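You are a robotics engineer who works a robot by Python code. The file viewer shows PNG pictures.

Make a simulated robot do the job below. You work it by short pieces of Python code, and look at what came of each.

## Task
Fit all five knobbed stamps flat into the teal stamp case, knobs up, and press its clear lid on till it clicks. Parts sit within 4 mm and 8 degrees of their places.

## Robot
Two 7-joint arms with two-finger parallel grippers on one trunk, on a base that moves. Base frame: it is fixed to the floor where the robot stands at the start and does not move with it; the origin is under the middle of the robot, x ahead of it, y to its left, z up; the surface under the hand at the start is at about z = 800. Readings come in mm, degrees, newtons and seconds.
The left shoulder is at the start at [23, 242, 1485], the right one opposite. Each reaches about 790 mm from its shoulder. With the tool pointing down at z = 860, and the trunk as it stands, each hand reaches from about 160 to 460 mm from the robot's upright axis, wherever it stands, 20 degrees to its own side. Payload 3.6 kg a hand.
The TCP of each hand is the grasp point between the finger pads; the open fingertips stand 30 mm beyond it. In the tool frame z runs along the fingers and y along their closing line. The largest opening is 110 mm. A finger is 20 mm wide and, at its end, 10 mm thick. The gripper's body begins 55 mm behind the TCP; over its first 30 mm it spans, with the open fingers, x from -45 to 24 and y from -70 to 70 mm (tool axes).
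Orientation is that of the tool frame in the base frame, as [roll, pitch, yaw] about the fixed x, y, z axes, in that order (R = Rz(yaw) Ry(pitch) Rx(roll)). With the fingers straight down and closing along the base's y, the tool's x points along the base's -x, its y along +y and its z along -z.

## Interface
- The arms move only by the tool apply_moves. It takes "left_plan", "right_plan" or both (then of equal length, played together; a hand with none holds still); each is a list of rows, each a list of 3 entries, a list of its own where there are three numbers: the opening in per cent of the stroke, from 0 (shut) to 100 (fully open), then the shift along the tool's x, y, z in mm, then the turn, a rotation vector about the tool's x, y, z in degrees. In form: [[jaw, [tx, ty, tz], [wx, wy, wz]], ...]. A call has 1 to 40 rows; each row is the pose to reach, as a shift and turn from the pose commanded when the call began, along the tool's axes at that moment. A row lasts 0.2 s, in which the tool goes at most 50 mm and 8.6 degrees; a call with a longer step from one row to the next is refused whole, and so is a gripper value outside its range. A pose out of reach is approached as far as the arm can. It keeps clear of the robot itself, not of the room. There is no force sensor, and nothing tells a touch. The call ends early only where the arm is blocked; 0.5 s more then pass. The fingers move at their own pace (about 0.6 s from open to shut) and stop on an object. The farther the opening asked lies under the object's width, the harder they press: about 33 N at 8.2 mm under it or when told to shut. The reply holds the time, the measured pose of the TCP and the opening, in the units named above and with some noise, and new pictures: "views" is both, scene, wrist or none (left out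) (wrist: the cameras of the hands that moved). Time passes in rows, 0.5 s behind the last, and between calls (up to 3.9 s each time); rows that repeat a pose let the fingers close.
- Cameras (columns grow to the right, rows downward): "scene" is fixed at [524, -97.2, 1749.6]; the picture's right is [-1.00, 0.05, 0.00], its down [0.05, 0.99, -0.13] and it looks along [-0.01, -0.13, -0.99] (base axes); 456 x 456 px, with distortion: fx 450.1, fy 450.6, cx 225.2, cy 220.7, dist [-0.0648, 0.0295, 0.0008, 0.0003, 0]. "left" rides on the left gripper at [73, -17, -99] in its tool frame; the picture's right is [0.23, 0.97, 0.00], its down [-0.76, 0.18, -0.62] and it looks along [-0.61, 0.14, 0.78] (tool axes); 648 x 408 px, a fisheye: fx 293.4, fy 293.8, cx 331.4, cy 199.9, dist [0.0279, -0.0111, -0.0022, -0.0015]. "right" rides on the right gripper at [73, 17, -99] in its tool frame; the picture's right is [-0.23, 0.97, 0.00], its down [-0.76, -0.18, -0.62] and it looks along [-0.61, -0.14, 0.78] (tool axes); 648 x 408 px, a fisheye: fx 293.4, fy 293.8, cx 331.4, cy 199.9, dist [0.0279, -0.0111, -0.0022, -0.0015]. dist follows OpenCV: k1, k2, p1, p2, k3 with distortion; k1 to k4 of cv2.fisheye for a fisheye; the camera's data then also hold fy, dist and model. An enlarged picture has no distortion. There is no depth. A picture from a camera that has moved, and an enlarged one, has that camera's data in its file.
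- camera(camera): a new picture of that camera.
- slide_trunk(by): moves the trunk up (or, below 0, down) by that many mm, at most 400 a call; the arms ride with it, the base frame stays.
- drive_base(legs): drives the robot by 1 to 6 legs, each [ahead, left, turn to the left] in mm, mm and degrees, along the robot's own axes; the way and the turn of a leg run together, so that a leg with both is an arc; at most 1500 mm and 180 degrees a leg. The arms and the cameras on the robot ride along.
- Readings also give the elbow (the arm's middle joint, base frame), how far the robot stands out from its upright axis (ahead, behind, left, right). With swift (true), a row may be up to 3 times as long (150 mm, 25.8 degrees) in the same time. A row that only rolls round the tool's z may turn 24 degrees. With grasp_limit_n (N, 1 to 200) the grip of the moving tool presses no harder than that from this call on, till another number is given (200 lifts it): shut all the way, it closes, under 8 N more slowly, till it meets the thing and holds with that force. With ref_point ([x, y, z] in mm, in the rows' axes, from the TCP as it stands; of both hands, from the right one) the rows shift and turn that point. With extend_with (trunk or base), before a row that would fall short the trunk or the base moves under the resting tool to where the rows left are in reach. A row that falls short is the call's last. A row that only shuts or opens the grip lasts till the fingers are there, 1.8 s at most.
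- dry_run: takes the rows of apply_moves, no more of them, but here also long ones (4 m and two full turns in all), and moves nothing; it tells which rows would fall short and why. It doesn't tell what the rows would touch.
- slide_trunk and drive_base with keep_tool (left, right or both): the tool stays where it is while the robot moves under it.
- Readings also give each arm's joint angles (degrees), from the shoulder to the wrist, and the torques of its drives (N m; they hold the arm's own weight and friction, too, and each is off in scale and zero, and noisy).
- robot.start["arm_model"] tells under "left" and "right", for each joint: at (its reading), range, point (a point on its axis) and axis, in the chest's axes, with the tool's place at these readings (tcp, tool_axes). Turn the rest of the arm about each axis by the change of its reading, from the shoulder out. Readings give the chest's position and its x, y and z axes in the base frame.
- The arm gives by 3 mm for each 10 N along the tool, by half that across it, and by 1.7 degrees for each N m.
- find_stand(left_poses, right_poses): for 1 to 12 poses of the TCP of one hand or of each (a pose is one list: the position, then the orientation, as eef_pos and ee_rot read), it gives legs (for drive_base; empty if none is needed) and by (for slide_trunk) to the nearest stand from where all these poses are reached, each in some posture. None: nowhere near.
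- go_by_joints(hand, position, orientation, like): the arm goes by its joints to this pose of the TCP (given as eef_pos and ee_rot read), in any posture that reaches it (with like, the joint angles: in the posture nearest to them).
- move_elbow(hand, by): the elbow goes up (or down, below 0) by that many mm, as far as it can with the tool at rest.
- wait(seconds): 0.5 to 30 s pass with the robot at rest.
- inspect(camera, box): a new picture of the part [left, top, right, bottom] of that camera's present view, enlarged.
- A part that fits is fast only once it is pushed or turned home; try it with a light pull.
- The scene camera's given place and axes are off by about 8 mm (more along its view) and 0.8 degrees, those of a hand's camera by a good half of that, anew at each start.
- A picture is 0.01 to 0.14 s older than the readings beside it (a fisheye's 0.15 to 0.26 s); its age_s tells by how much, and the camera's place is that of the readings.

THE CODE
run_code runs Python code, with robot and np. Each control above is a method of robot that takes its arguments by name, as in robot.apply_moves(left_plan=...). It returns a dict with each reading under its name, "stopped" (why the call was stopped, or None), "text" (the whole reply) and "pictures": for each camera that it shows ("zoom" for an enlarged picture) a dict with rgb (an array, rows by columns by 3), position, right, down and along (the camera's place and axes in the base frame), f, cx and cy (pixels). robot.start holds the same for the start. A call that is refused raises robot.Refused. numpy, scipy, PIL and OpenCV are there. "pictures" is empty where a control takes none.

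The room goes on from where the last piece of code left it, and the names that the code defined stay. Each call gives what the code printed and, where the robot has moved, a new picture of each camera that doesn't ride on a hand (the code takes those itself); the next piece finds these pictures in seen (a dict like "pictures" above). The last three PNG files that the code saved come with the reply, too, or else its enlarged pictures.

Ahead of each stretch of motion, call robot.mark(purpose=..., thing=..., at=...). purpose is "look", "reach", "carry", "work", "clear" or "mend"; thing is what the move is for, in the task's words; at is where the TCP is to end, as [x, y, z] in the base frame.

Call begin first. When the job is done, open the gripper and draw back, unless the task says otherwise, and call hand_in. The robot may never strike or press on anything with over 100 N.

Request:
begin()

```text
The code runs in /workdir/runs/start0.
t: 0.0
left_eef_pos: [348.7, 13.3, 1133.8]
left_ee_rot: [179.9, 0.0, 179.9]
left_opening: 109.8
left_joint angles: [59.2, 15.4, -84.3, 100.6, 96.9, -112.9, 120.1]
left_joint torques: [12.48, -1.34, 4.61, 4.15, -0.05, -0.04, 0.18]
left_elbow: [288.6, 296.5, 1326.6]
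right_eef_pos: [366.4, -359.1, 1098.9]
right_ee_rot: [-180.0, 0.0, -180.0]
right_opening: 109.9
right_joint angles: [12.4, 2.0, 20.1, 104.7, 108.3, 158.6, 89.6]
right_joint torques: [9.98, 2.36, 0.09, 6.07, -0.02, 0.02, 0.02]
right_elbow: [114.4, -262.3, 1183.5]
trunk travel left (down, up): [-599.0, 165.0]
robot x, y, heading: [-0.8, 0.3, -0.2]
stands out: [413.0, 281.0, 351.0, 429.0]
chest position: [3.9, 0.2, 1484.6]
chest axes: [[1.0, 0.0, -0.0075], [0.0, 1.0, 0.0001], [0.0075, -0.0001, 1.0]]
at 0 s; pictures: scene
```

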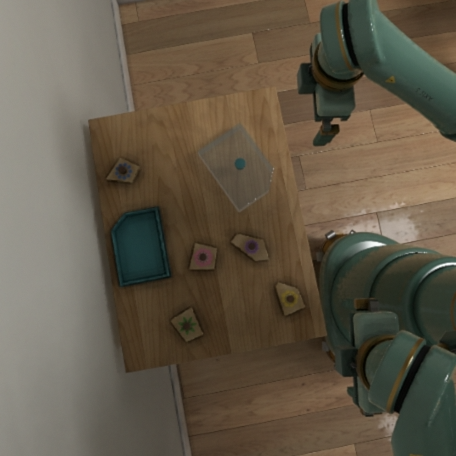

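```python
import numpy as np, cv2
from PIL import Image
print(robot.start.keys())
print({k:v for k,v in robot.start['pictures']['scene'].items() if k!='rgb'})
print(robot.start['arm_model'])
r=robot.inspect(camera='scene', box=[80,80,340,380])
print(r['text'])
p=r['pictures']['zoom']
print({k:v for k,v in p.items() if k!='rgb'}, p['rgb'].shape)
```

```text
dict_keys(['stopped', 'text', 't', 'left_eef_pos', 'left_ee_rot', 'left_opening', 'left_joint angles', 'left_joint torques', 'left_elbow', 'right_eef_pos', 'right_ee_rot', 'right_opening', 'right_joint angles', 'right_joint torques', 'right_elbow', 'trunk travel left (down, up)', 'robot x, y, heading', 'stands out', 'chest position', 'chest axes', 'pictures', 'arm_model'])
{'position': array([ 524. ,  -97.2, 1749.6]), 'right': array([-0.9987,  0.0507,  0.    ]), 'down': array([ 0.0503,  0.9903, -0.1294]), 'along': array([-0.0066, -0.1293, -0.9916]), 'f': 450.1, 'cx': 225.2, 'cy': 220.7, 'fy': 450.6, 'dist': array([-0.0648,  0.0295,  0.0008,  0.0003,  0.    ]), 'model': 'radial', 'age_s': 0.029}
{'left': {'at': [59.18, 15.37, -84.3, 100.57, 96.93, -112.87, 120.09], 'range': [[-66.0, 170.0], [-23.0, 147.0], [-147.0, 147.0], [2.0, 144.0], [-164.0, 164.0], [-164.0, 164.0], [-172.0, 172.0]], 'point': [[19.5, 173.8, 0.2], [19.5, 241.8, 0.2], [97.0, 266.6, -46.0], [286.0, 296.5, -155.3], [322.3, 207.6, -165.8], [346.0, 13.3, -157.6], [346.4, 13.4, -212.6]], 'axis': [[0.0, -1.0, 0.0001], [0.512, 0.0001, 0.859], [-0.8283, -0.265, 0.4937], [-0.4869, -0.0958, -0.8682], [-0.1206, 0.9918, -0.0418], [-0.7531, 0.4335, 0.4949], [-0.0072, -0.0004, 1.0]], 'slides': [False, False, False, False, False, False, False], 'tcp': [347.3, 13.4, -347.6], 'tool_axes': [[-1.0, -0.0006, -0.0072], [-0.0006, 1.0, 0.0004], [0.0072, 0.0004, -1.0]]}, 'right':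 {'at': [12.37, 2.05, 20.06, 104.69, 108.29, 158.57, 89.57], 'range': [[-66.0, 170.0], [-23.0, 147.0], [-147.0, 147.0], [2.0, 144.0], [-164.0, 164.0], [-164.0, 164.0], [-172.0, 172.0]], 'point': [[19.5, -173.6, 0.3], [19.5, -241.6, 0.3], [39.6, -244.9, -91.1], [113.1, -262.8, -298.0], [202.4, -296.0, -282.1], [365.1, -359.2, -193.2], [365.5, -359.1, -248.2]], 'axis': [[0.0, -1.0, 0.0001], [-0.9767, 0.0, -0.2146], [0.2145, -0.0358, -0.9761], [-0.3422, -0.9388, -0.0407], [0.8306, -0.3224, 0.4541], [0.8697, -0.0061, -0.4936], [0.0076, 0.0003, -1.0]], 'slides': [False, False, False, False, False, False, False], 'tcp': [366.5, -359.1, -383.2], 'tool_axes': [[-1.0, -0.0003, -0.0076], [-0.0003, 1.0, 0.0003], [0.0076, 0.0003, -1.0]]}}
1.50 times; it has an f, cx and cy of its own
{'position': array([ 524. ,  -97.2, 1749.6]), 'right': array([-0.9987,  0.0507,  0.    ]), 'down': array([ 0.0503,  0.9903, -0.1294]), 'along': array([-0.0066, -0.1293, -0.9916]), 'f': 676.1, 'cx': 251.3, 'cy': 213.9, 'age_s': 0.029} (456, 456, 3)
at 0 s; pictures: 002_zoom.png
```

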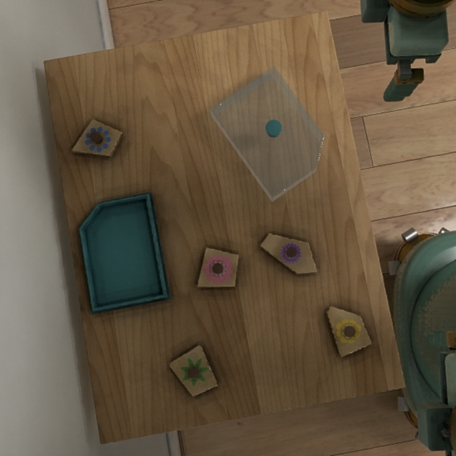

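```python
boxes={'case':[102,207-8,182,207+88],'blue':[85,132,161,208],'pink':[166,219,242,295],'purple':[213,209,289,285],'yellow':[252,260,328,336],'green':[149,286,225,362],'lid':[187,116,290,219]}
Z={}
for k,b in boxes.items():
    r=robot.inspect(camera='scene', box=b)
    Z[k]=r['pictures']['zoom']
    print(k,r['text'],Z[k]['f'],Z[k]['cx'],Z[k]['cy'],Z[k]['rgb'].shape)
im=np.vstack([np.hstack([Z[k]['rgb'] for k in ['blue','pink','purple']]),np.hstack([Z[k]['rgb'] for k in ['yellow','green','lid']])])
Image.fromarray(im).save('a.png')
Image.fromarray(Z['case']['rgb']).resize((912,912),Image.BICUBIC).save('b.png')
```

```text
case 4.72 times; it has an f, cx and cy of its own 2126.2 623.0 103.1 (456, 456, 3)
blue 5.91 times; it has an f, cx and cy of its own 2660.1 835.7 529.8 (456, 456, 3)
pink 5.99 times; it has an f, cx and cy of its own 2695.8 355.2 10.1 (456, 456, 3)
purple 5.99 times; it has an f, cx and cy of its own 2695.8 73.0 70.2 (456, 456, 3)
yellow 5.95 times; it has an f, cx and cy of its own 2677.8 -159.5 -233.7 (456, 456, 3)
green 5.94 times; it has an f, cx and cy of its own 2671.9 456.4 -387.7 (456, 456, 3)
lid 4.40 times; it has an f, cx and cy of its own 1982.4 169.1 463.2 (456, 456, 3)
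at 0 s; pictures: a.png, b.png
```

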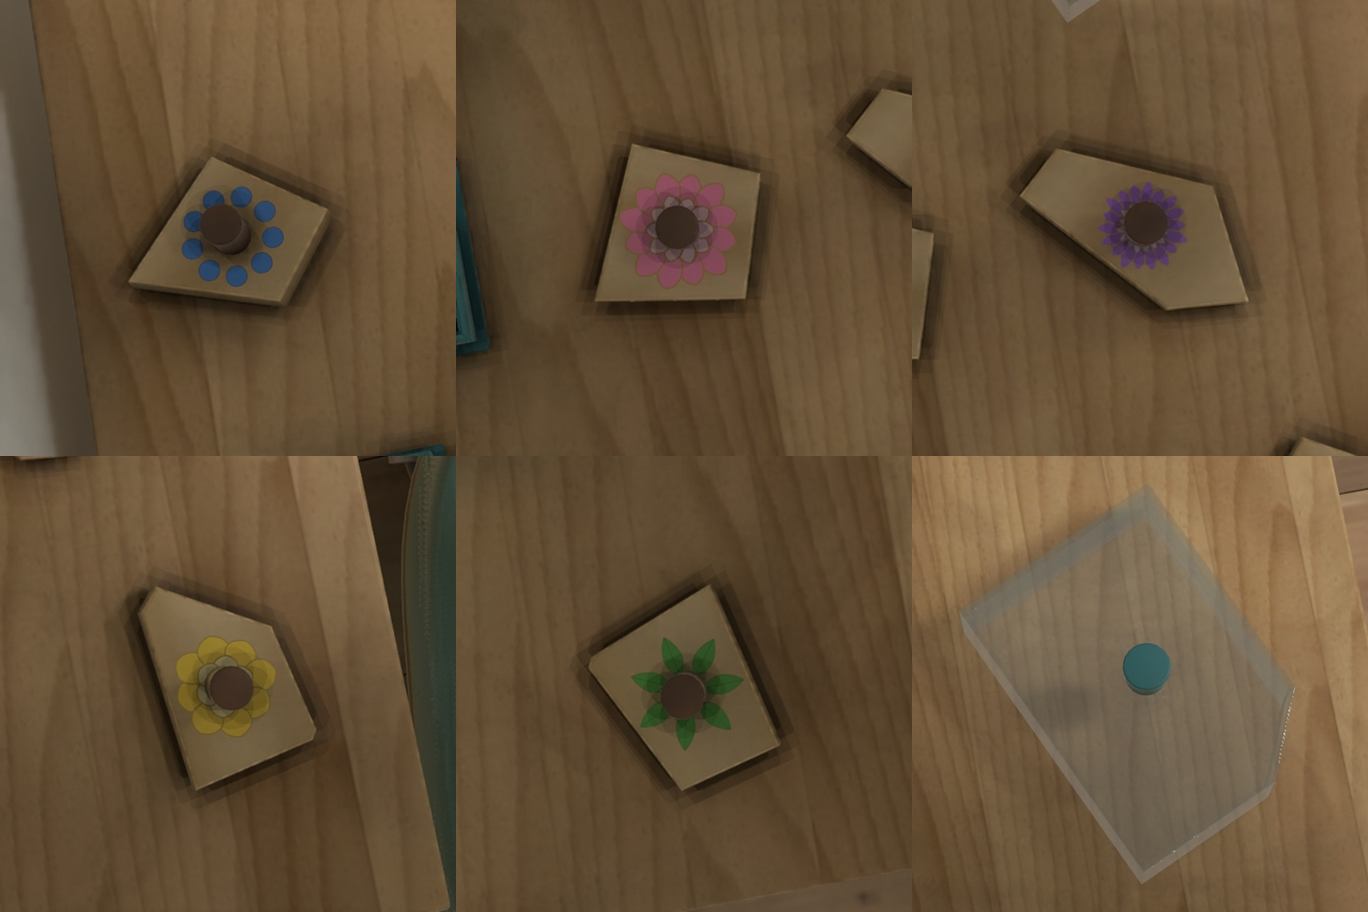

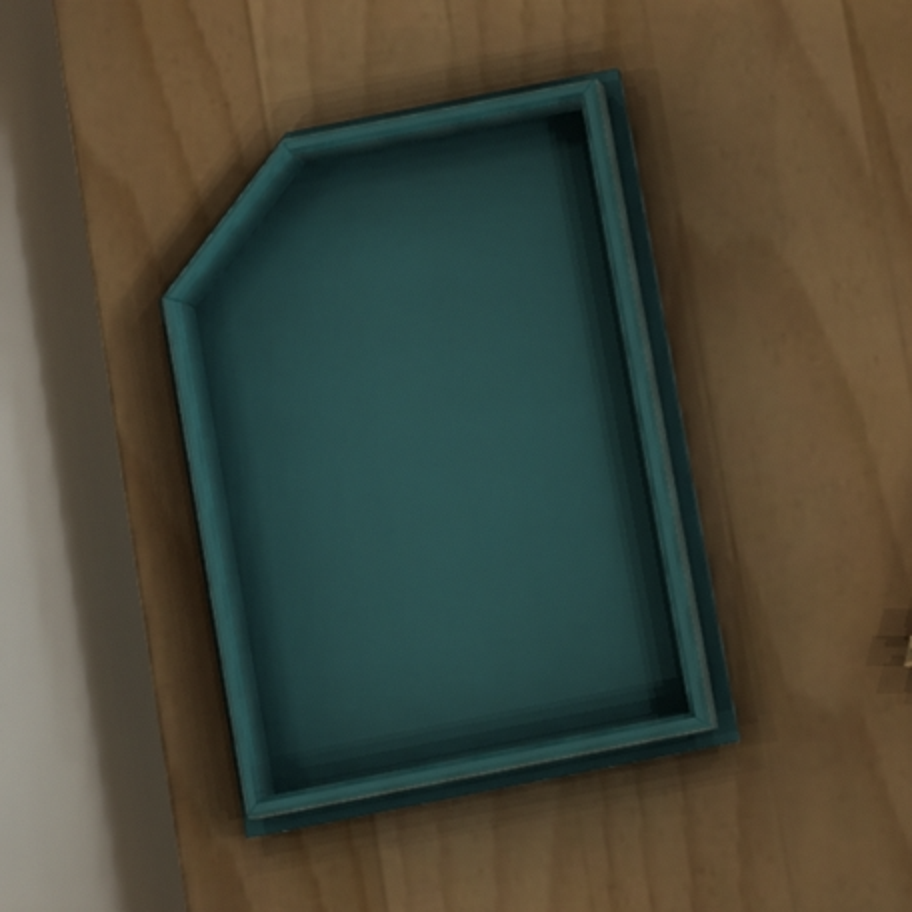

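```python
H0={}
for c in ['left','right']:
    r=robot.camera(camera=c)
    H0[c]=r['pictures'][c]
    print({k:v for k,v in H0[c].items() if k!='rgb'})
    Image.fromarray(H0[c]['rgb']).resize((1296,816),Image.BICUBIC).save(c+'.png')
```

```text
{'position': array([ 275.2,   -3.1, 1232.4]), 'right': array([-2.274e-01,  9.738e-01,  1.000e-04]), 'down': array([0.7619, 0.1778, 0.6228]), 'along': array([ 0.6065,  0.1417, -0.7824]), 'f': 293.4, 'cx': 331.4, 'cy': 199.9, 'fy': 293.8, 'dist': array([ 0.0279, -0.0111, -0.0022, -0.0015]), 'model': 'fisheye', 'age_s': 0.211}
{'position': array([ 293.7, -342. , 1197.9]), 'right': array([0.2266, 0.974 , 0.0014]), 'down': array([ 0.7613, -0.178 ,  0.6234]), 'along': array([ 0.6075, -0.1402, -0.7819]), 'f': 293.4, 'cx': 331.4, 'cy': 199.9, 'fy': 293.8, 'dist': array([ 0.0279, -0.0111, -0.0022, -0.0015]), 'model': 'fisheye', 'age_s': 0.196}
at 0 s; pictures: left.png, right.png
```

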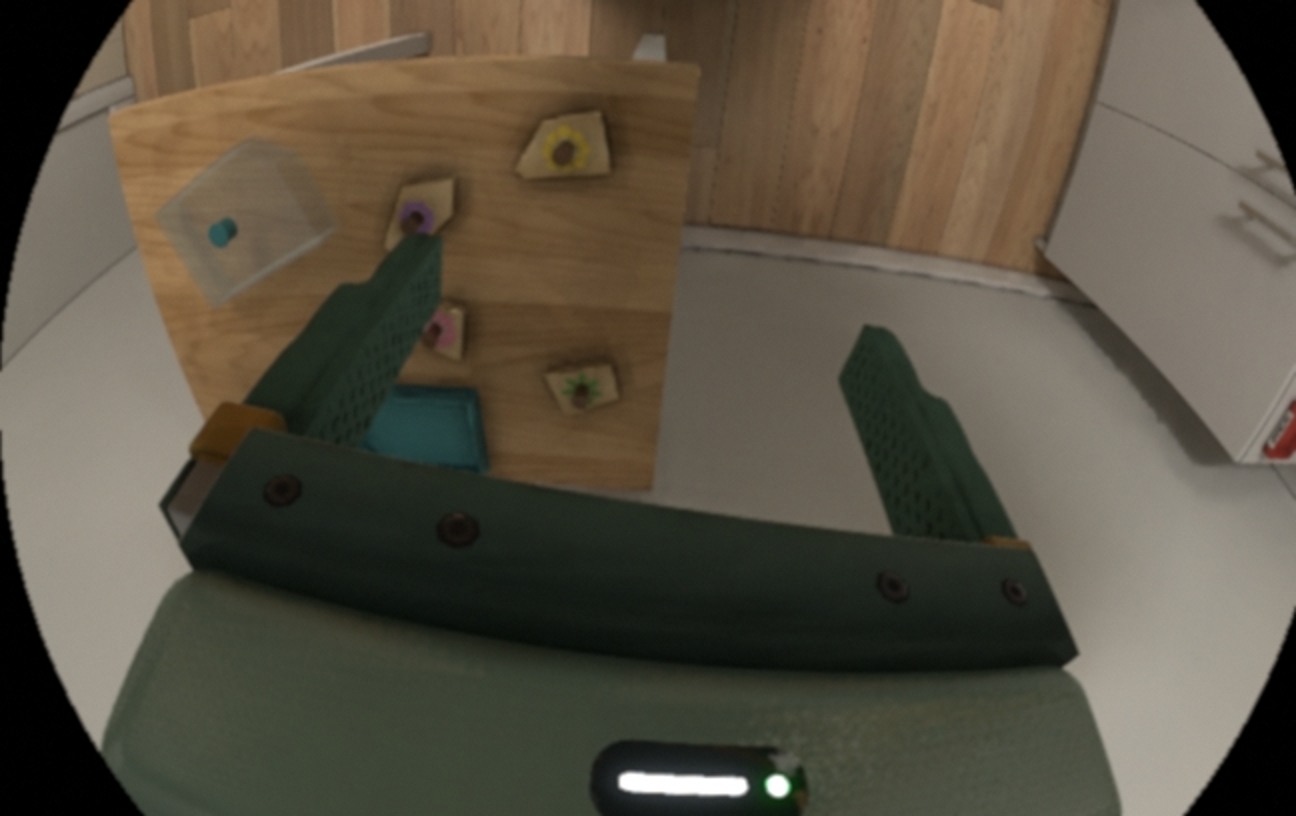

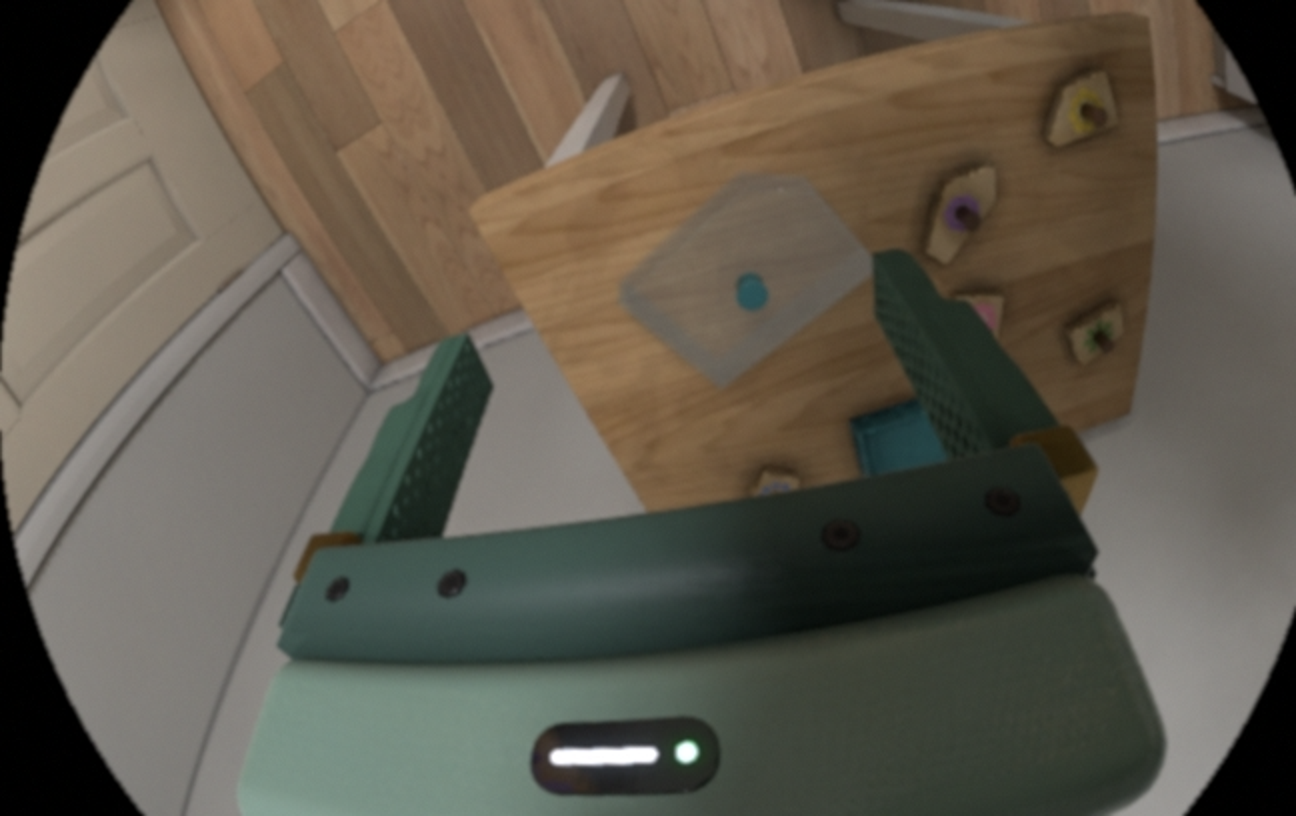

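```python
def ray(p,u,v):
    f=p['f']; fy=p.get('fy',f)
    x=(u-p['cx'])/f; y=(v-p['cy'])/fy
    m=p.get('model')
    if m=='fisheye':
        o=cv2.fisheye.undistortPoints(np.array([[[x,y]]],float),np.eye(3),np.array(p['dist'],float)); x,y=o[0,0]
    elif m=='radial':
        o=cv2.undistortPoints(np.array([[[x,y]]],float),np.eye(3),np.array(p['dist'],float)); x,y=o[0,0]
    d=np.array(p['along'])+x*np.array(p['right'])+y*np.array(p['down'])
    return np.array(p['position'],float), d/np.linalg.norm(d)
def bp(p,u,v,z):
    o,d=ray(p,u,v); return o+d*(z-o[2])/d[2]
def proj(p,P):
    P=np.atleast_2d(np.array(P,float))-np.array(p['position'])
    X=P@np.array(p['right']);Y=P@np.array(p['down']);Zc=P@np.array(p['along'])
    m=p.get('model'); f=p['f']; fy=p.get('fy',f)
    if m=='fisheye':
        r=np.hypot(X,Y); th=np.arctan2(r,Zc); k=p['dist']
        td=th*(1+k[0]*th**2+k[1]*th**4+k[2]*th**6+k[3]*th**8)
        x=X/np.maximum(r,1e-9)*td;y=Y/np.maximum(r,1e-9)*td
    else:
        x=X/Zc;y=Y/Zc
        if m=='radial':
            k=p['dist'];r2=x*x+y*y;s=1+k[0]*r2+k[1]*r2**2+k[4]*r2**3
            x,y=x*s+2*k[2]*x*y+k[3]*(r2+2*x*x), y*s+k[2]*(r2+2*y*y)+2*k[3]*x*y
    return np.stack([x*f+p['cx'],y*fy+p['cy']],1)
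def tri(obs):
    A=np.zeros((3,3));b=np.zeros(3);R=[]
    for p,u,v in obs:
        o,d=ray(p,u,v);M=np.eye(3)-np.outer(d,d);A+=M;b+=M@o;R.append((o,M))
    X=np.linalg.solve(A,b)
    return X,[round(float(np.linalg.norm(M@(X-o))),2) for o,M in R]
HZ={}
for k,c,b in [('Ly','left',[242,35,322,115]),('Lg','left',[252,155,332,235]),('Llid','left',[70,55,180,165]),('Ry','right',[500,15,580,95]),('Rp','right',[440,65,520,145]),('Rlid','right',[300,65,450,215]),('Lc','left',[170,140,270,240]),('Rg','right',[510,125,590,205])]:
    r=robot.inspect(camera=c,box=b); HZ[k]=r['pictures']['zoom']; print(k,r['text'],HZ[k]['rgb'].shape,{a:b for a,b in HZ[k].items() if a!='rgb'})
ks=list(HZ)
Image.fromarray(np.vstack([np.hstack([HZ[k]['rgb'] for k in ks[0:2]]),np.hstack([HZ[k]['rgb'] for k in ks[2:4]])])).save('a.png')
Image.fromarray(np.vstack([np.hstack([HZ[k]['rgb'] for k in ks[4:6]]),np.hstack([HZ[k]['rgb'] for k in ks[6:8]])])).save('b.png')
```

```text
Ly 6.35 times; it has an f, cx and cy of its own (648, 648, 3) {'position': array([ 275.2,   -3.1, 1232.4]), 'right': array([-2.274e-01,  9.738e-01,  1.000e-04]), 'down': array([0.7619, 0.1778, 0.6228]), 'along': array([ 0.6065,  0.1417, -0.7824]), 'f': 1861.9, 'cx': 680.3, 'cy': 1200.2, 'age_s': 0.211}
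Lg 7.86 times; it has an f, cx and cy of its own (648, 648, 3) {'position': array([ 275.2,   -3.1, 1232.4]), 'right': array([-2.274e-01,  9.738e-01,  1.000e-04]), 'down': array([0.7619, 0.1778, 0.6228]), 'along': array([ 0.6065,  0.1417, -0.7824]), 'f': 2305.9, 'cx': 642.7, 'cy': 364.0, 'age_s': 0.211}
Llid 2.72 times; it has an f, cx and cy of its own (648, 648, 3) {'position': array([ 275.2,   -3.1, 1232.4]), 'right': array([-2.274e-01,  9.738e-01,  1.000e-04]), 'down': array([0.7619, 0.1778, 0.6228]), 'along': array([ 0.6065,  0.1417, -0.7824]), 'f': 797.4, 'cx': 1098.8, 'cy': 679.9, 'age_s': 0.211}
Ry 3.14 times; it has an f, cx and cy of its own (648, 648, 3) {'position': array([ 293.7, -342. , 1197.9]), 'right': array([0.2266, 0.974 , 0.0014]), 'down': array([ 0.7613, -0.178 ,  0.6234]), 'along': array([ 0.6075, -0.1402, -0.7819]), 'f': 921.4, 'cx': -619.7, 'cy': 987.1, 'age_s': 0.196}
Rp 5.33 times; it has an f, cx and cy of its own (648, 648, 3) {'position': array([ 293.7, -342. , 1197.9]), 'right': array([0.2266, 0.974 , 0.0014]), 'down': array([ 0.7613, -0.178 ,  0.6234]), 'along': array([ 0.6075, -0.1402, -0.7819]), 'f': 1563.0, 'cx': -611.2, 'cy': 927.8, 'age_s': 0.196}
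Rlid 3.84 times; it has an f, cx and cy of its own (648, 648, 3) {'position': array([ 293.7, -342. , 1197.9]), 'right': array([0.2266, 0.974 , 0.0014]), 'down': array([ 0.7613, -0.178 ,  0.6234]), 'along': array([ 0.6075, -0.1402, -0.7819]), 'f': 1127.9, 'cx': 130.1, 'cy': 586.9, 'age_s': 0.196}
Lc 5.46 times; it has an f, cx and cy of its own (648, 648, 3) {'position': array([ 275.2,   -3.1, 1232.4]), 'right': array([-2.274e-01,  9.738e-01,  1.000e-04]), 'down': array([0.7619, 0.1778, 0.6228]), 'along': array([ 0.6065,  0.1417, -0.7824]), 'f': 1600.9, 'cx': 987.6, 'cy': 385.3, 'age_s': 0.211}
Rg 4.13 times; it has an f, cx and cy of its own (648, 648, 3) {'position': array([ 293.7, -342. , 1197.9]), 'right': array([0.2266, 0.974 , 0.0014]), 'down': array([ 0.7613, -0.178 ,  0.6234]), 'along': array([ 0.6075, -0.1402, -0.7819]), 'f': 1212.7, 'cx': -836.2, 'cy': 524.3, 'age_s': 0.196}
at 0 s; pictures: a.png, b.png
```

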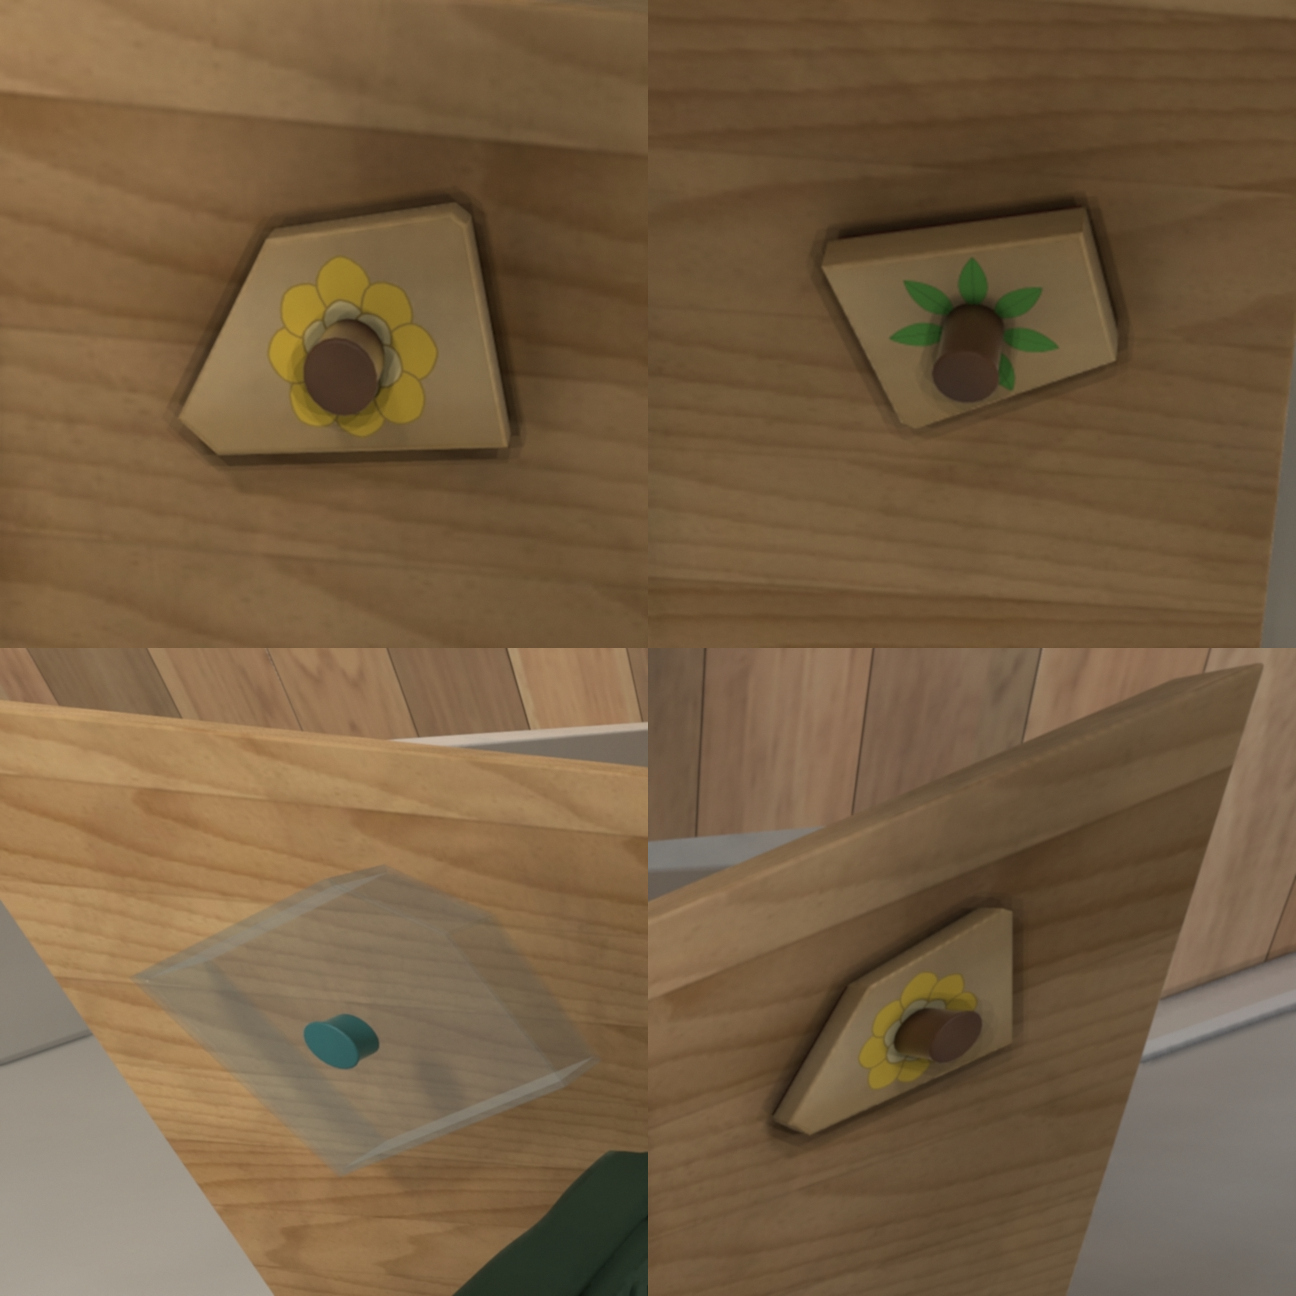

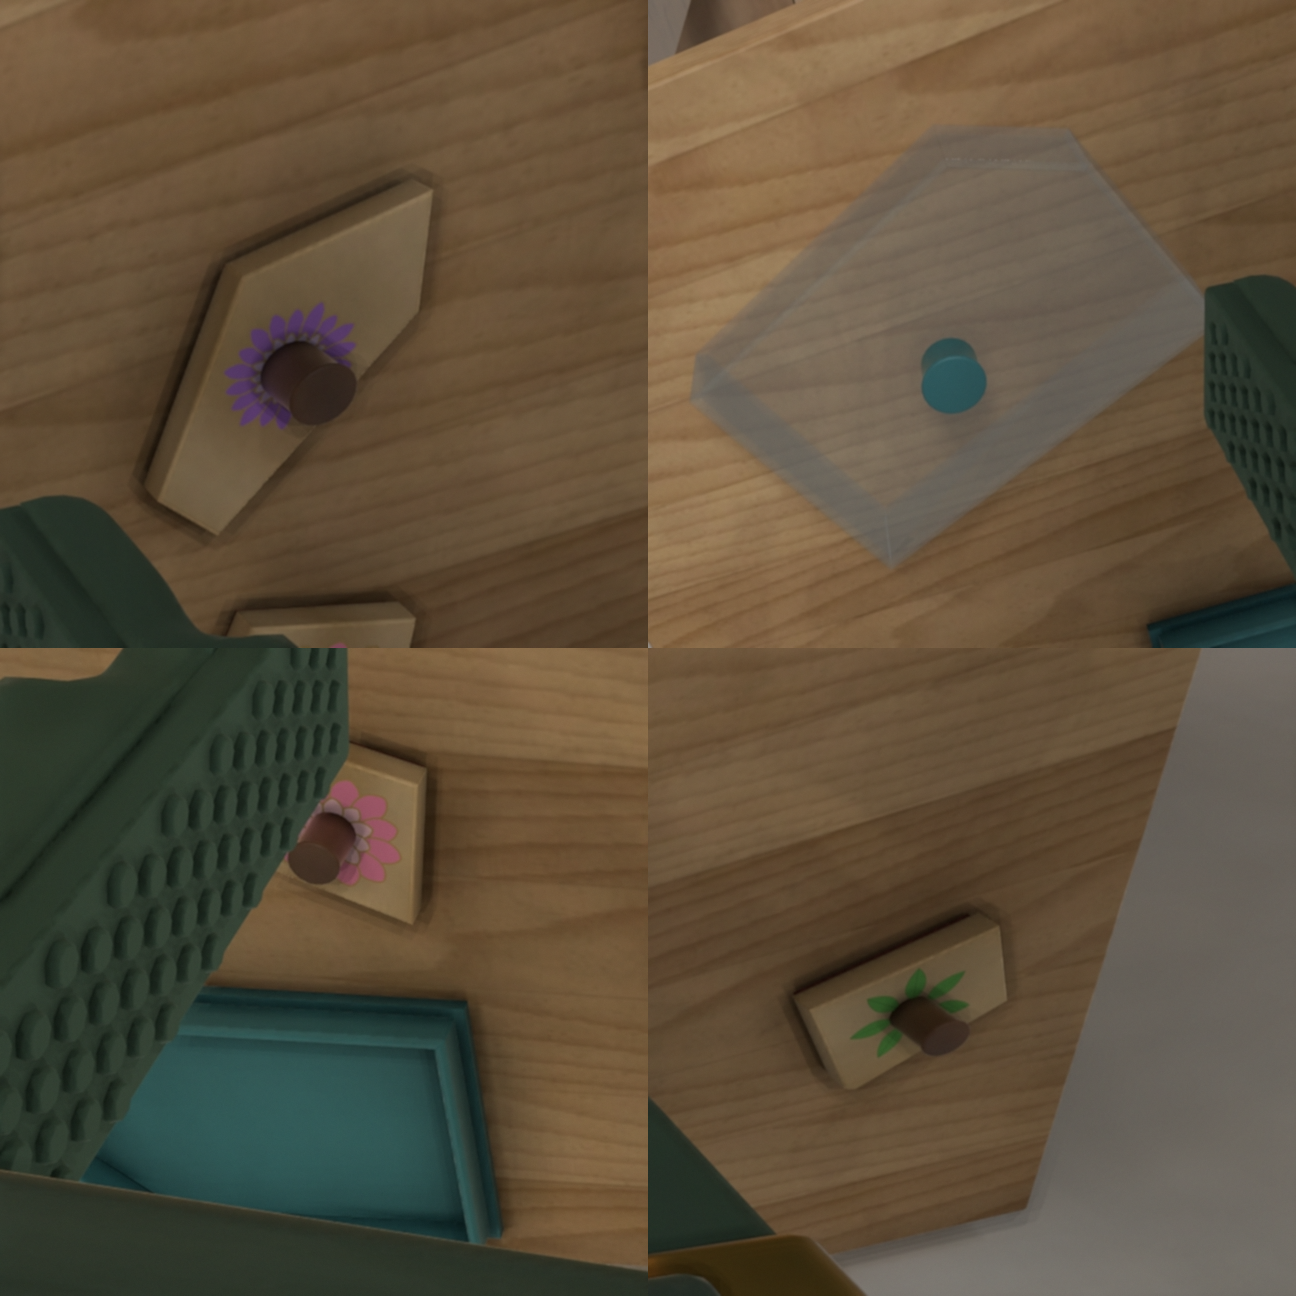

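```python
np.set_printoptions(precision=1,suppress=True)
print('yellow knob',tri([(Z['yellow'],231,688-456),(HZ['Ly'],341,377),(HZ['Ry'],956-648,1036-648)]))
print('yellow knob LR',tri([(HZ['Ly'],341,377),(HZ['Ry'],956-648,1036-648)]))
print('yellow c',tri([(Z['yellow'],196,790-456),(HZ['Ly'],508,447),(HZ['Ry'],1011-648,1042-648)]))
print('yellow c LR',tri([(HZ['Ly'],508,447),(HZ['Ry'],1011-648,1042-648)]))
print('yellow c2',tri([(Z['yellow'],139,610-456),(HZ['Ly'],218,454),(HZ['Ry'],810-648,1134-648)]))
print('green knob',tri([(Z['green'],682-456,696-456),(HZ['Lg'],966-648,376),(HZ['Rg'],945-648,1037-648)]))
print('green knob LR',tri([(HZ['Lg'],966-648,376),(HZ['Rg'],945-648,1037-648)]))
print('green c',tri([(Z['green'],682-456,790-456),(HZ['Lg'],1116-648,360),(HZ['Rg'],1007-648,1000-648)]))
print('green c',tri([(Z['green'],711-456,585-456),(HZ['Lg'],823-648,267),(HZ['Rg'],812-648,1010-648)]))
print('purple knob',tri([(Z['purple'],1145-912,222),(HZ['Rp'],322,393)]))
print('pink knob',tri([(Z['pink'],677-456,227),(HZ['Lc'],314,862-648)]))
print('lid knob',tri([(Z['lid'],1146-912,666-456),(HZ['Llid'],331,1044-648),(HZ['Rlid'],954-648,383)]))
print('lid knob LR',tri([(HZ['Llid'],331,1044-648),(HZ['Rlid'],954-648,383)]))
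print('case base corner',tri([(Z['case'],739/2,741/2),(HZ['Lc'],467,1001-648)]))
print('case base corner',tri([(Z['case'],246/2,836/2),(HZ['Lc'],502,1236-648)]))
print('case base corner',tri([(Z['case'],620/2,70/2),(HZ['Rlid'],1148-648,625)]))
S=robot.start['pictures']['scene']
print('table corner',tri([(S,326,335),(H0['left'],699/2,66/2),(H0['right'],1148/2,17/2)]))
print('table corner',tri([(S,277,87),(H0['left'],110/2,112/2),(H0['right'],471/2,210/2)]))
print('table corner',tri([(S,126,372),(H0['left'],652/2,490/2),(H0['right'],1130/2,412/2)]))
```

```text
yellow knob (array([395.1, -49. , 833.4]), [2.86, 3.6, 3.19])
yellow knob LR (array([396.3, -46.6, 830.7]), [2.81, 2.81])
yellow c (array([406.8, -14.2, 814.6]), [2.94, 3.79, 3.24])
yellow c LR (array([408.2, -11.4, 811.4]), [2.86, 2.86])
yellow c2 (array([422.3, -75.6, 815.1]), [3.44, 3.87, 3.07])
green knob (array([606.3,  -4.3, 833. ]), [4.13, 4.26, 1.93])
green knob LR (array([610. ,  -0.3, 829.1]), [1.72, 1.72])
green c (array([609. ,  28.8, 815.1]), [4.18, 4.55, 2.31])
green c (array([596.7, -39.7, 816.1]), [3.97, 4.22, 2.3])
purple knob (array([ 466.8, -161.5,  840.8]), [0.19, 0.19])
pink knob (array([ 568.5, -142.2,  829.6]), [3.12, 3.12])
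lid knob (array([ 483.3, -326.5,  858.2]), [3.11, 2.55, 2.27])
lid knob LR (array([ 484.5, -325.3,  856.7]), [1.7, 1.7])
case base corner (array([ 637.1, -104. ,  798.5]), [3.57, 3.57])
case base corner (array([746. , -87.7, 802.2]), [4.53, 4.53])
case base corner (array([ 655. , -255.5,  811. ]), [2.01, 2.01])
table corner (array([319.9,  30.4, 800.1]), [2.79, 5.18, 3.84])
table corner (array([ 392.2, -507.5,  807. ]), [5.59, 3.82, 5.39])
table corner (array([736. ,  87.5, 800.7]), [6.06, 5.02, 1.89])
at 0 s; pictures: none, as the robot has not moved
```

```python
px={'blue':[(212,157),(329,209),(281,302),(129,282)],
'pink':[(632-456,144),(760-456,174),(745-456,298),(596-456,301)],
'purple':[(1057-912,149),(1214-912,186),(1248-912,300),(1167-912,309),(1020-912,196)],
'yellow':[(156,587-456),(273,626-456),(316,731-456),(314,738-456),(196,790-456),(139,610-456)],
'green':[(711-456,585-456),(779-456,744-456),(682-456,790-456),(589-456,669-456),(589-456,658-456)]}
kn={'blue':(221,225),'pink':(677-456,227),'purple':(1145-912,222),'yellow':(231,688-456),'green':(682-456,696-456)}
def info(P):
    P=np.array(P)[:,:2];n=len(P)
    E=np.roll(P,-1,0)-P; L=np.linalg.norm(E,axis=1); a=np.degrees(np.arctan2(E[:,1],E[:,0]))
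    ar=0.5*np.sum(P[:,0]*np.roll(P[:,1],-1)-P[:,1]*np.roll(P[:,0],-1))
    ang=(a-np.roll(a,1)+180)%360-180
    print('  len',L,'dir',a,'interior',180-np.abs(ang),'area',round(ar))
PW={};KW={}
for k in px:
    PW[k]=np.array([bp(Z[k],u,v,813) for u,v in px[k]])[:,:2]
    KW[k]=bp(Z[k],*kn[k],833)[:2]
    print(k,KW[k]);print(PW[k].tolist().__repr__()[:0],PW[k].round(1).tolist());info(PW[k])
cin=np.array([bp(Z['case'],u/2,v/2,820) for u,v in [(300,163),(583,109),(689,715),(273,793),(197,305)]])
print(cin);info(cin)
cout=np.array([bp(Z['case'],u/2,v/2,820) for u,v in [(285,137),(603,78),(717,727),(246,817),(163,298)]])
print(cout);info(cout)
lidp=np.array([bp(Z['lid'],u-912,v-456,838) for u,v in [(1147,485),(1295,687),(1272,786),(1143,869),(960,610)]])
print(lidp);info(lidp)
```

```text
blue [ 729. -336.]
 [[736.2, -366.6], [694.4, -345.2], [712.5, -311.8], [766.9, -321.9]]
  len [46.9 37.9 55.3 54.2] dir [ 152.9   61.5  -10.5 -124.5] interior [ 97.4  88.6 108.   66. ] area -2260
pink [ 567.1 -144.9]
 [[582.5, -175.5], [538.5, -162.8], [545.7, -120.3], [597.2, -121.9]]
  len [45.8 43.2 51.5 55.7] dir [ 163.9   80.3   -1.8 -105.3] interior [89.2 96.4 97.9 76.4] area -2375
purple [ 466.2 -161.9]
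 [[494.1, -190.4], [440.1, -174.6], [430.8, -134.5], [459.0, -132.8], [507.8, -174.6]]
  len [56.2 41.2 28.3 64.2 20.9] dir [ 163.8  103.1    3.4  -40.6 -131.1] interior [114.9 119.3  80.3 136.   89.4] area -2522
yellow [394.3 -51.7]
 [[415.0, -86.5], [375.5, -71.1], [363.3, -34.7], [364.1, -32.4], [405.9, -16.9], [421.4, -78.9]]
  len [42.4 38.4  2.5 44.5 63.9  9.9] dir [ 158.7  108.6   69.7   20.3  -75.9 -130.2] interior [108.9 129.8 141.1 130.6  83.8 125.7] area -2489
green [605.9  -8.4]
 [[596.2, -43.4], [575.2, 11.2], [608.9, 24.9], [639.2, -17.2], [639.1, -20.9]]
  len [58.6 36.4 51.8  3.7 48.4] dir [ 111.1   22.   -54.2  -92.  -152.3] interior [ 83.3  90.9 103.8 142.2 119.7] area -2446
[[ 725.9 -238.6  820. ]
 [ 663.1 -247.5  820. ]
 [ 644.2 -113.3  820. ]
 [ 734.8 -101.1  820. ]
 [ 749.2 -208.2  820. ]]
  len [ 63.4 135.5  91.4 108.1  38.3] dir [-171.9   98.     7.7  -82.3 -127.5] interior [135.6  90.   89.7  90.  134.8] area -11932
[[ 729.1 -244.6  820. ]
 [ 658.5 -254.2  820. ]
 [ 638.2 -110.4  820. ]
 [ 740.7  -96.3  820. ]
 [ 756.6 -210.2  820. ]]
  len [ 71.2 145.2 103.4 115.   44.1] dir [-172.2   98.     7.9  -82.  -128.7] interior [136.5  90.2  89.8  90.1 133.4] area -14531
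[[ 475.9 -423.2  838. ]
 [ 411.7 -321.1  838. ]
 [ 425.5 -274.3  838. ]
 [ 488.  -238.1  838. ]
 [ 567.7 -366.4  838. ]]
  len [120.6  48.8  72.1 151.  108. ] dir [ 122.1   73.6   30.1  -58.1 -148.2] interior [ 90.4 131.4 136.5  91.8  89.9] area -15919
at 0 s; pictures: none, as the robot has not moved
```

```python
E={}
for k,c,b in [('rh','scene',[280,0,430,150]),('lh','scene',[320,280,456,416]),('base','scene',[280,200,430,350]),('w1','scene',[70,0,200,130]),('w2','scene',[110,330,236,456]),('all','scene',[0,0,456,456])]:
    r=robot.inspect(camera=c,box=b); E[k]=r['pictures']['zoom']
ks=list(E)
im=np.vstack([np.hstack([E[k]['rgb'] for k in ks[0:3]]),np.hstack([E[k]['rgb'] for k in ks[3:6]])])
im=(255*(im/255.)**0.7).astype(np.uint8)
Image.fromarray(im).save('a.png')
for k,c,b in [('legL','left',[100,0,400,120]),('legR','right',[220,0,560,130])]:
    r=robot.inspect(camera=c,box=b); E[k]=r['pictures']['zoom']; print(E[k]['rgb'].shape)
Image.fromarray(np.hstack([E['legL']['rgb'],E['legR']['rgb']])).save('b.png')
```

```text
(648, 648, 3)
(648, 648, 3)
at 0 s; pictures: a.png, b.png
```

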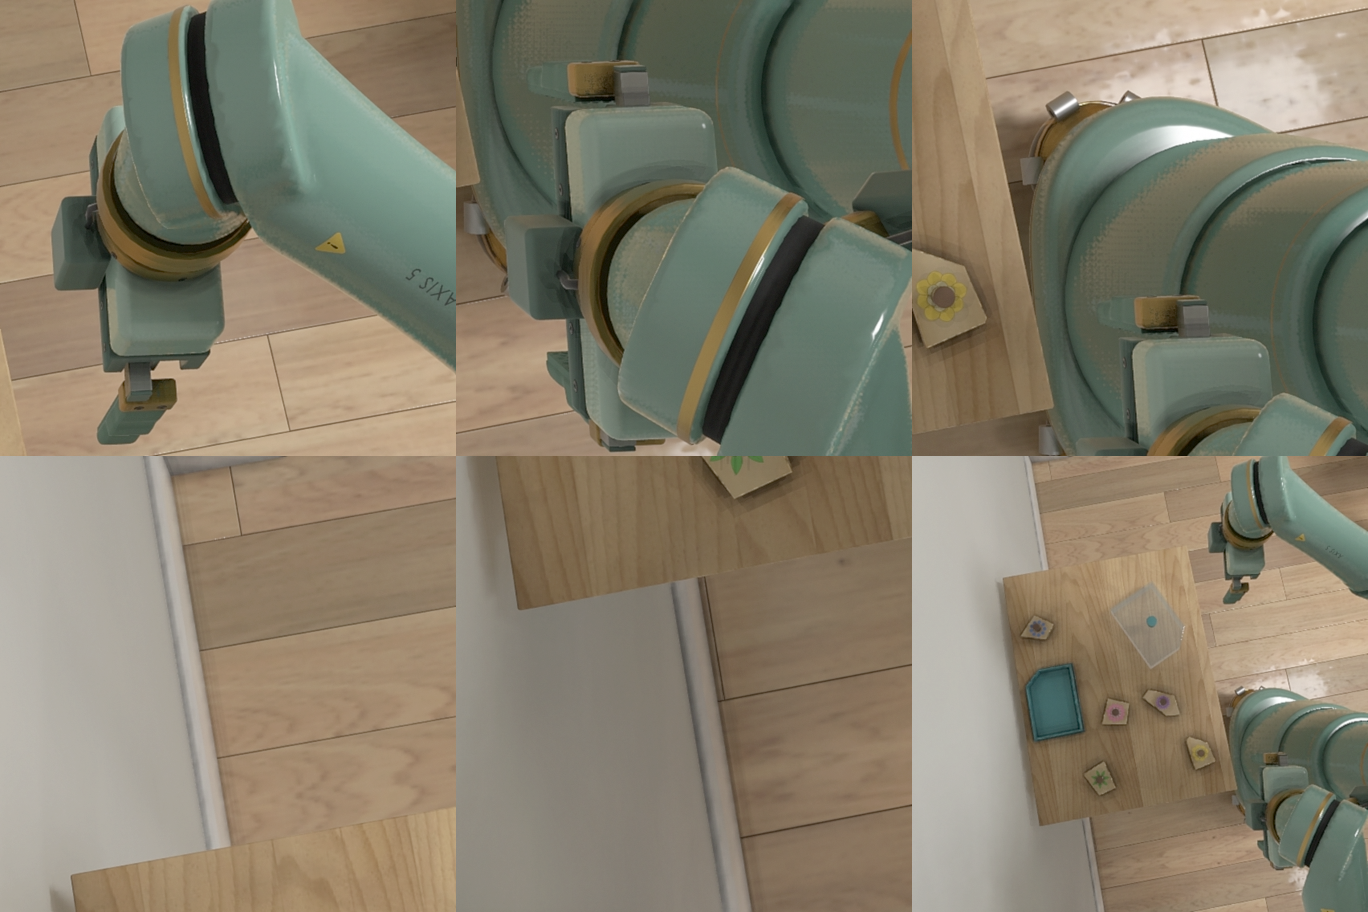

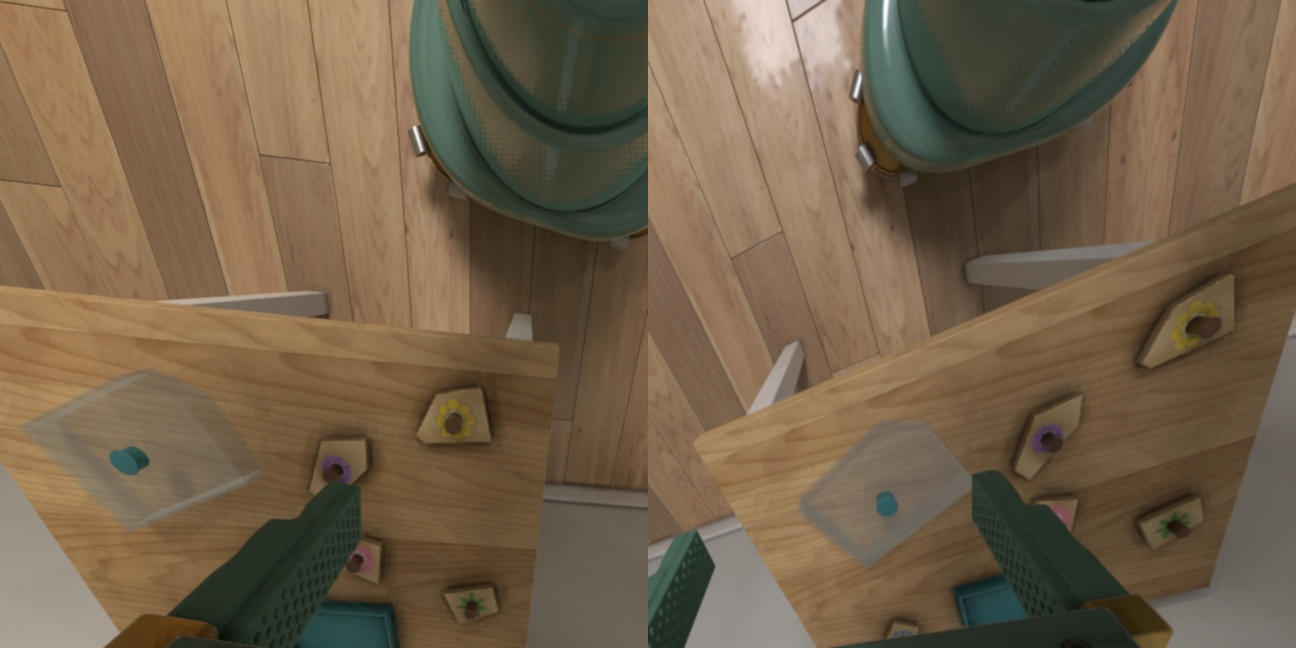

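```python
for k,u,v in [('w1',167,460-456),('w1',230,846-456),('w2',699-456,578-456),('w2',750-456,908-456)]:
    print('skirt foot',bp(E[k],u,v,0))
for k,u,v in [('w1',145,458-456),('w1',204,850-456),('w2',671-456,583-456),('w2',722-456,908-456)]:
    print('wall at z=80,100',bp(E[k],u,v,80),bp(E[k],u,v,100))
print('table far corners',bp(E['w1'],72,875-456,803),bp(E['w2'],519-456,609-456,803))
print('legs R',bp(E['legR'],968-648,272,0),bp(E['legR'],797-648,345,0))
print('legs L',bp(E['legL'],327,305,0),bp(E['legL'],522,315,0))
print('base front R', bp(E['legR'],908-648,184,70),bp(E['legR'],1085-648,126,70),bp(E['legR'],858-648,160,70),bp(E['legR'],852-648,88,70))
print('base front L', bp(E['legL'],457,197,70),bp(E['legL'],620,248,70),bp(E['legL'],410,145,70))
# box on hand
for z in [1220,1240,1260]:
    print(z,'box L',bp(E['lh'],506-456,220,z),bp(E['lh'],530-456,318,z))
for z in [1185,1205,1225]:
    print(z,'box R',bp(E['rh'],52,235,z),bp(E['rh'],62,198,z),bp(E['rh'],57,288,z))
print(proj(E['lh'],[[275.2,-3.1,1232.4],[348.7,13.3,1133.8],[348.7,13.3,1133.8+135],[348.7,13.3,1133.8+190]])+[456,0])
print(proj(E['rh'],[[293.7,-342,1197.9],[366.4,-359.1,1098.9],[366.4,-359.1,1098.9+135],[366.4,-359.1,1098.9+190]]))
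def fs(**k):
    try:
        r=robot.find_stand(**k); print(r['text'] if r else r)
    except Exception as e: print('ERR',e)
fs(right_poses=[[729,-336,846,180,0,180],[720,-130,850,180,0,180],[466,-162,846,180,0,180],[483,-327,870,180,0,180]])
```

```text
skirt foot [  924.3 -1295.1     0. ]
skirt foot [ 858.7 -794.1    0. ]
skirt foot [723.9 212.    0. ]
skirt foot [683. 548.   0.]
wall at z=80,100 [  931.9 -1244.2    80. ] [  927.  -1230.5   100. ]
wall at z=80,100 [ 873.1 -759.    80. ] [ 868.9 -751.1  100. ]
wall at z=80,100 [743.5 201.4  80. ] [740.9 197.8 100. ]
wall at z=80,100 [703.6 517.1  80. ] [701.4 509.7 100. ]
table far corners [ 807.2 -460.   803. ] [736.7  82.2 803. ]
legs R [373.7  -3.8   0. ] [ 427.7 -456.8    0. ]
legs L [ 435.6 -457.7    0. ] [349.6  -4.5   0. ]
base front R [ 193.5 -145.    70. ] [191.8 199.8  70. ] [ 136.2 -240.4   70. ] [  42.5 -234.9   70. ]
base front L [ 188.2 -170.7   70. ] [187.  170.1  70. ] [ 138.6 -265.    70. ]
1220 box L [ 401.5  -13.5 1220. ] [ 395.9   20.3 1220. ]
1240 box L [ 406.1  -16.6 1240. ] [ 400.7   15.9 1240. ]
1260 box L [ 410.8  -19.8 1260. ] [ 405.5   11.5 1260. ]
1185 box R [ 414.7 -360.3 1185. ] [ 408.9 -377.6 1185. ] [ 414.2 -335.3 1185. ]
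1205 box R [ 418.5 -351.  1205. ] [ 413.  -367.7 1205. ] [ 418.1 -326.8 1205. ]
1225 box R [ 422.4 -341.6 1225. ] [ 417.  -357.7 1225. ] [ 422.  -318.4 1225. ]
[[882.  237. ]
 [588.5 248.6]
 [715.5 320.5]
 [791.1 363.3]]
[[334.6 247.9]
 [119.  308.1]
 [187.7 178.6]
 [226.4 105.7]]
legs: [[75.0, -75.0, 0.0], [0.0, 0.0, 15.0]]
by: -400.0
at 0 s; pictures: scene
```

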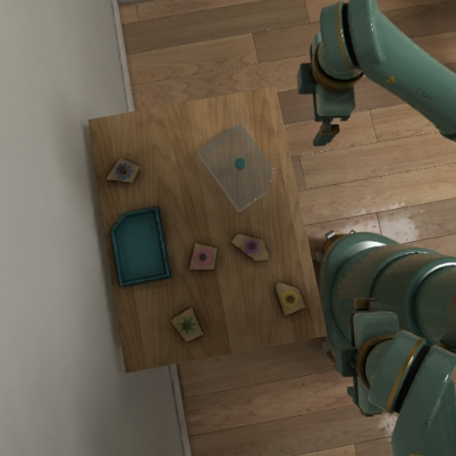

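```python
def zoom(c,b,n=1):
    ps=[robot.inspect(camera=c,box=[float(x) for x in b])['pictures']['zoom'] for _ in range(n)]
    p=dict(ps[0]); p['rgb']=np.mean([q['rgb'].astype(np.float32) for q in ps],0)
    for k in ['position','right','down','along']: p[k]=np.mean([q[k] for q in ps],0)
    return p
def show(p,fn,box=None,s=2,g=0.6,gain=1.0):
    a=np.array(p['rgb'],float)
    if box: a=a[box[1]:box[3],box[0]:box[2]]
    a=np.clip(255*(gain*a/255)**g,0,255).astype(np.uint8)
    a=cv2.resize(a,None,fx=s,fy=s,interpolation=cv2.INTER_CUBIC)
    if fn: Image.fromarray(a).save(fn)
    return a
C1=zoom('scene',[104,200,180,276],3); C2=zoom('scene',[104,220,180,296],3)
show(C1,'a.png',(0,0,456,300),3,gain=1.6); show(C2,'b.png',(0,156,456,456),3,gain=1.6)
C3=zoom('left',[200,185,255,240],3); print(C3['f']); show(C3,'c.png',None,2,gain=1.5)
```

```text
2417.3
at 0 s; pictures: a.png, b.png, c.png
```

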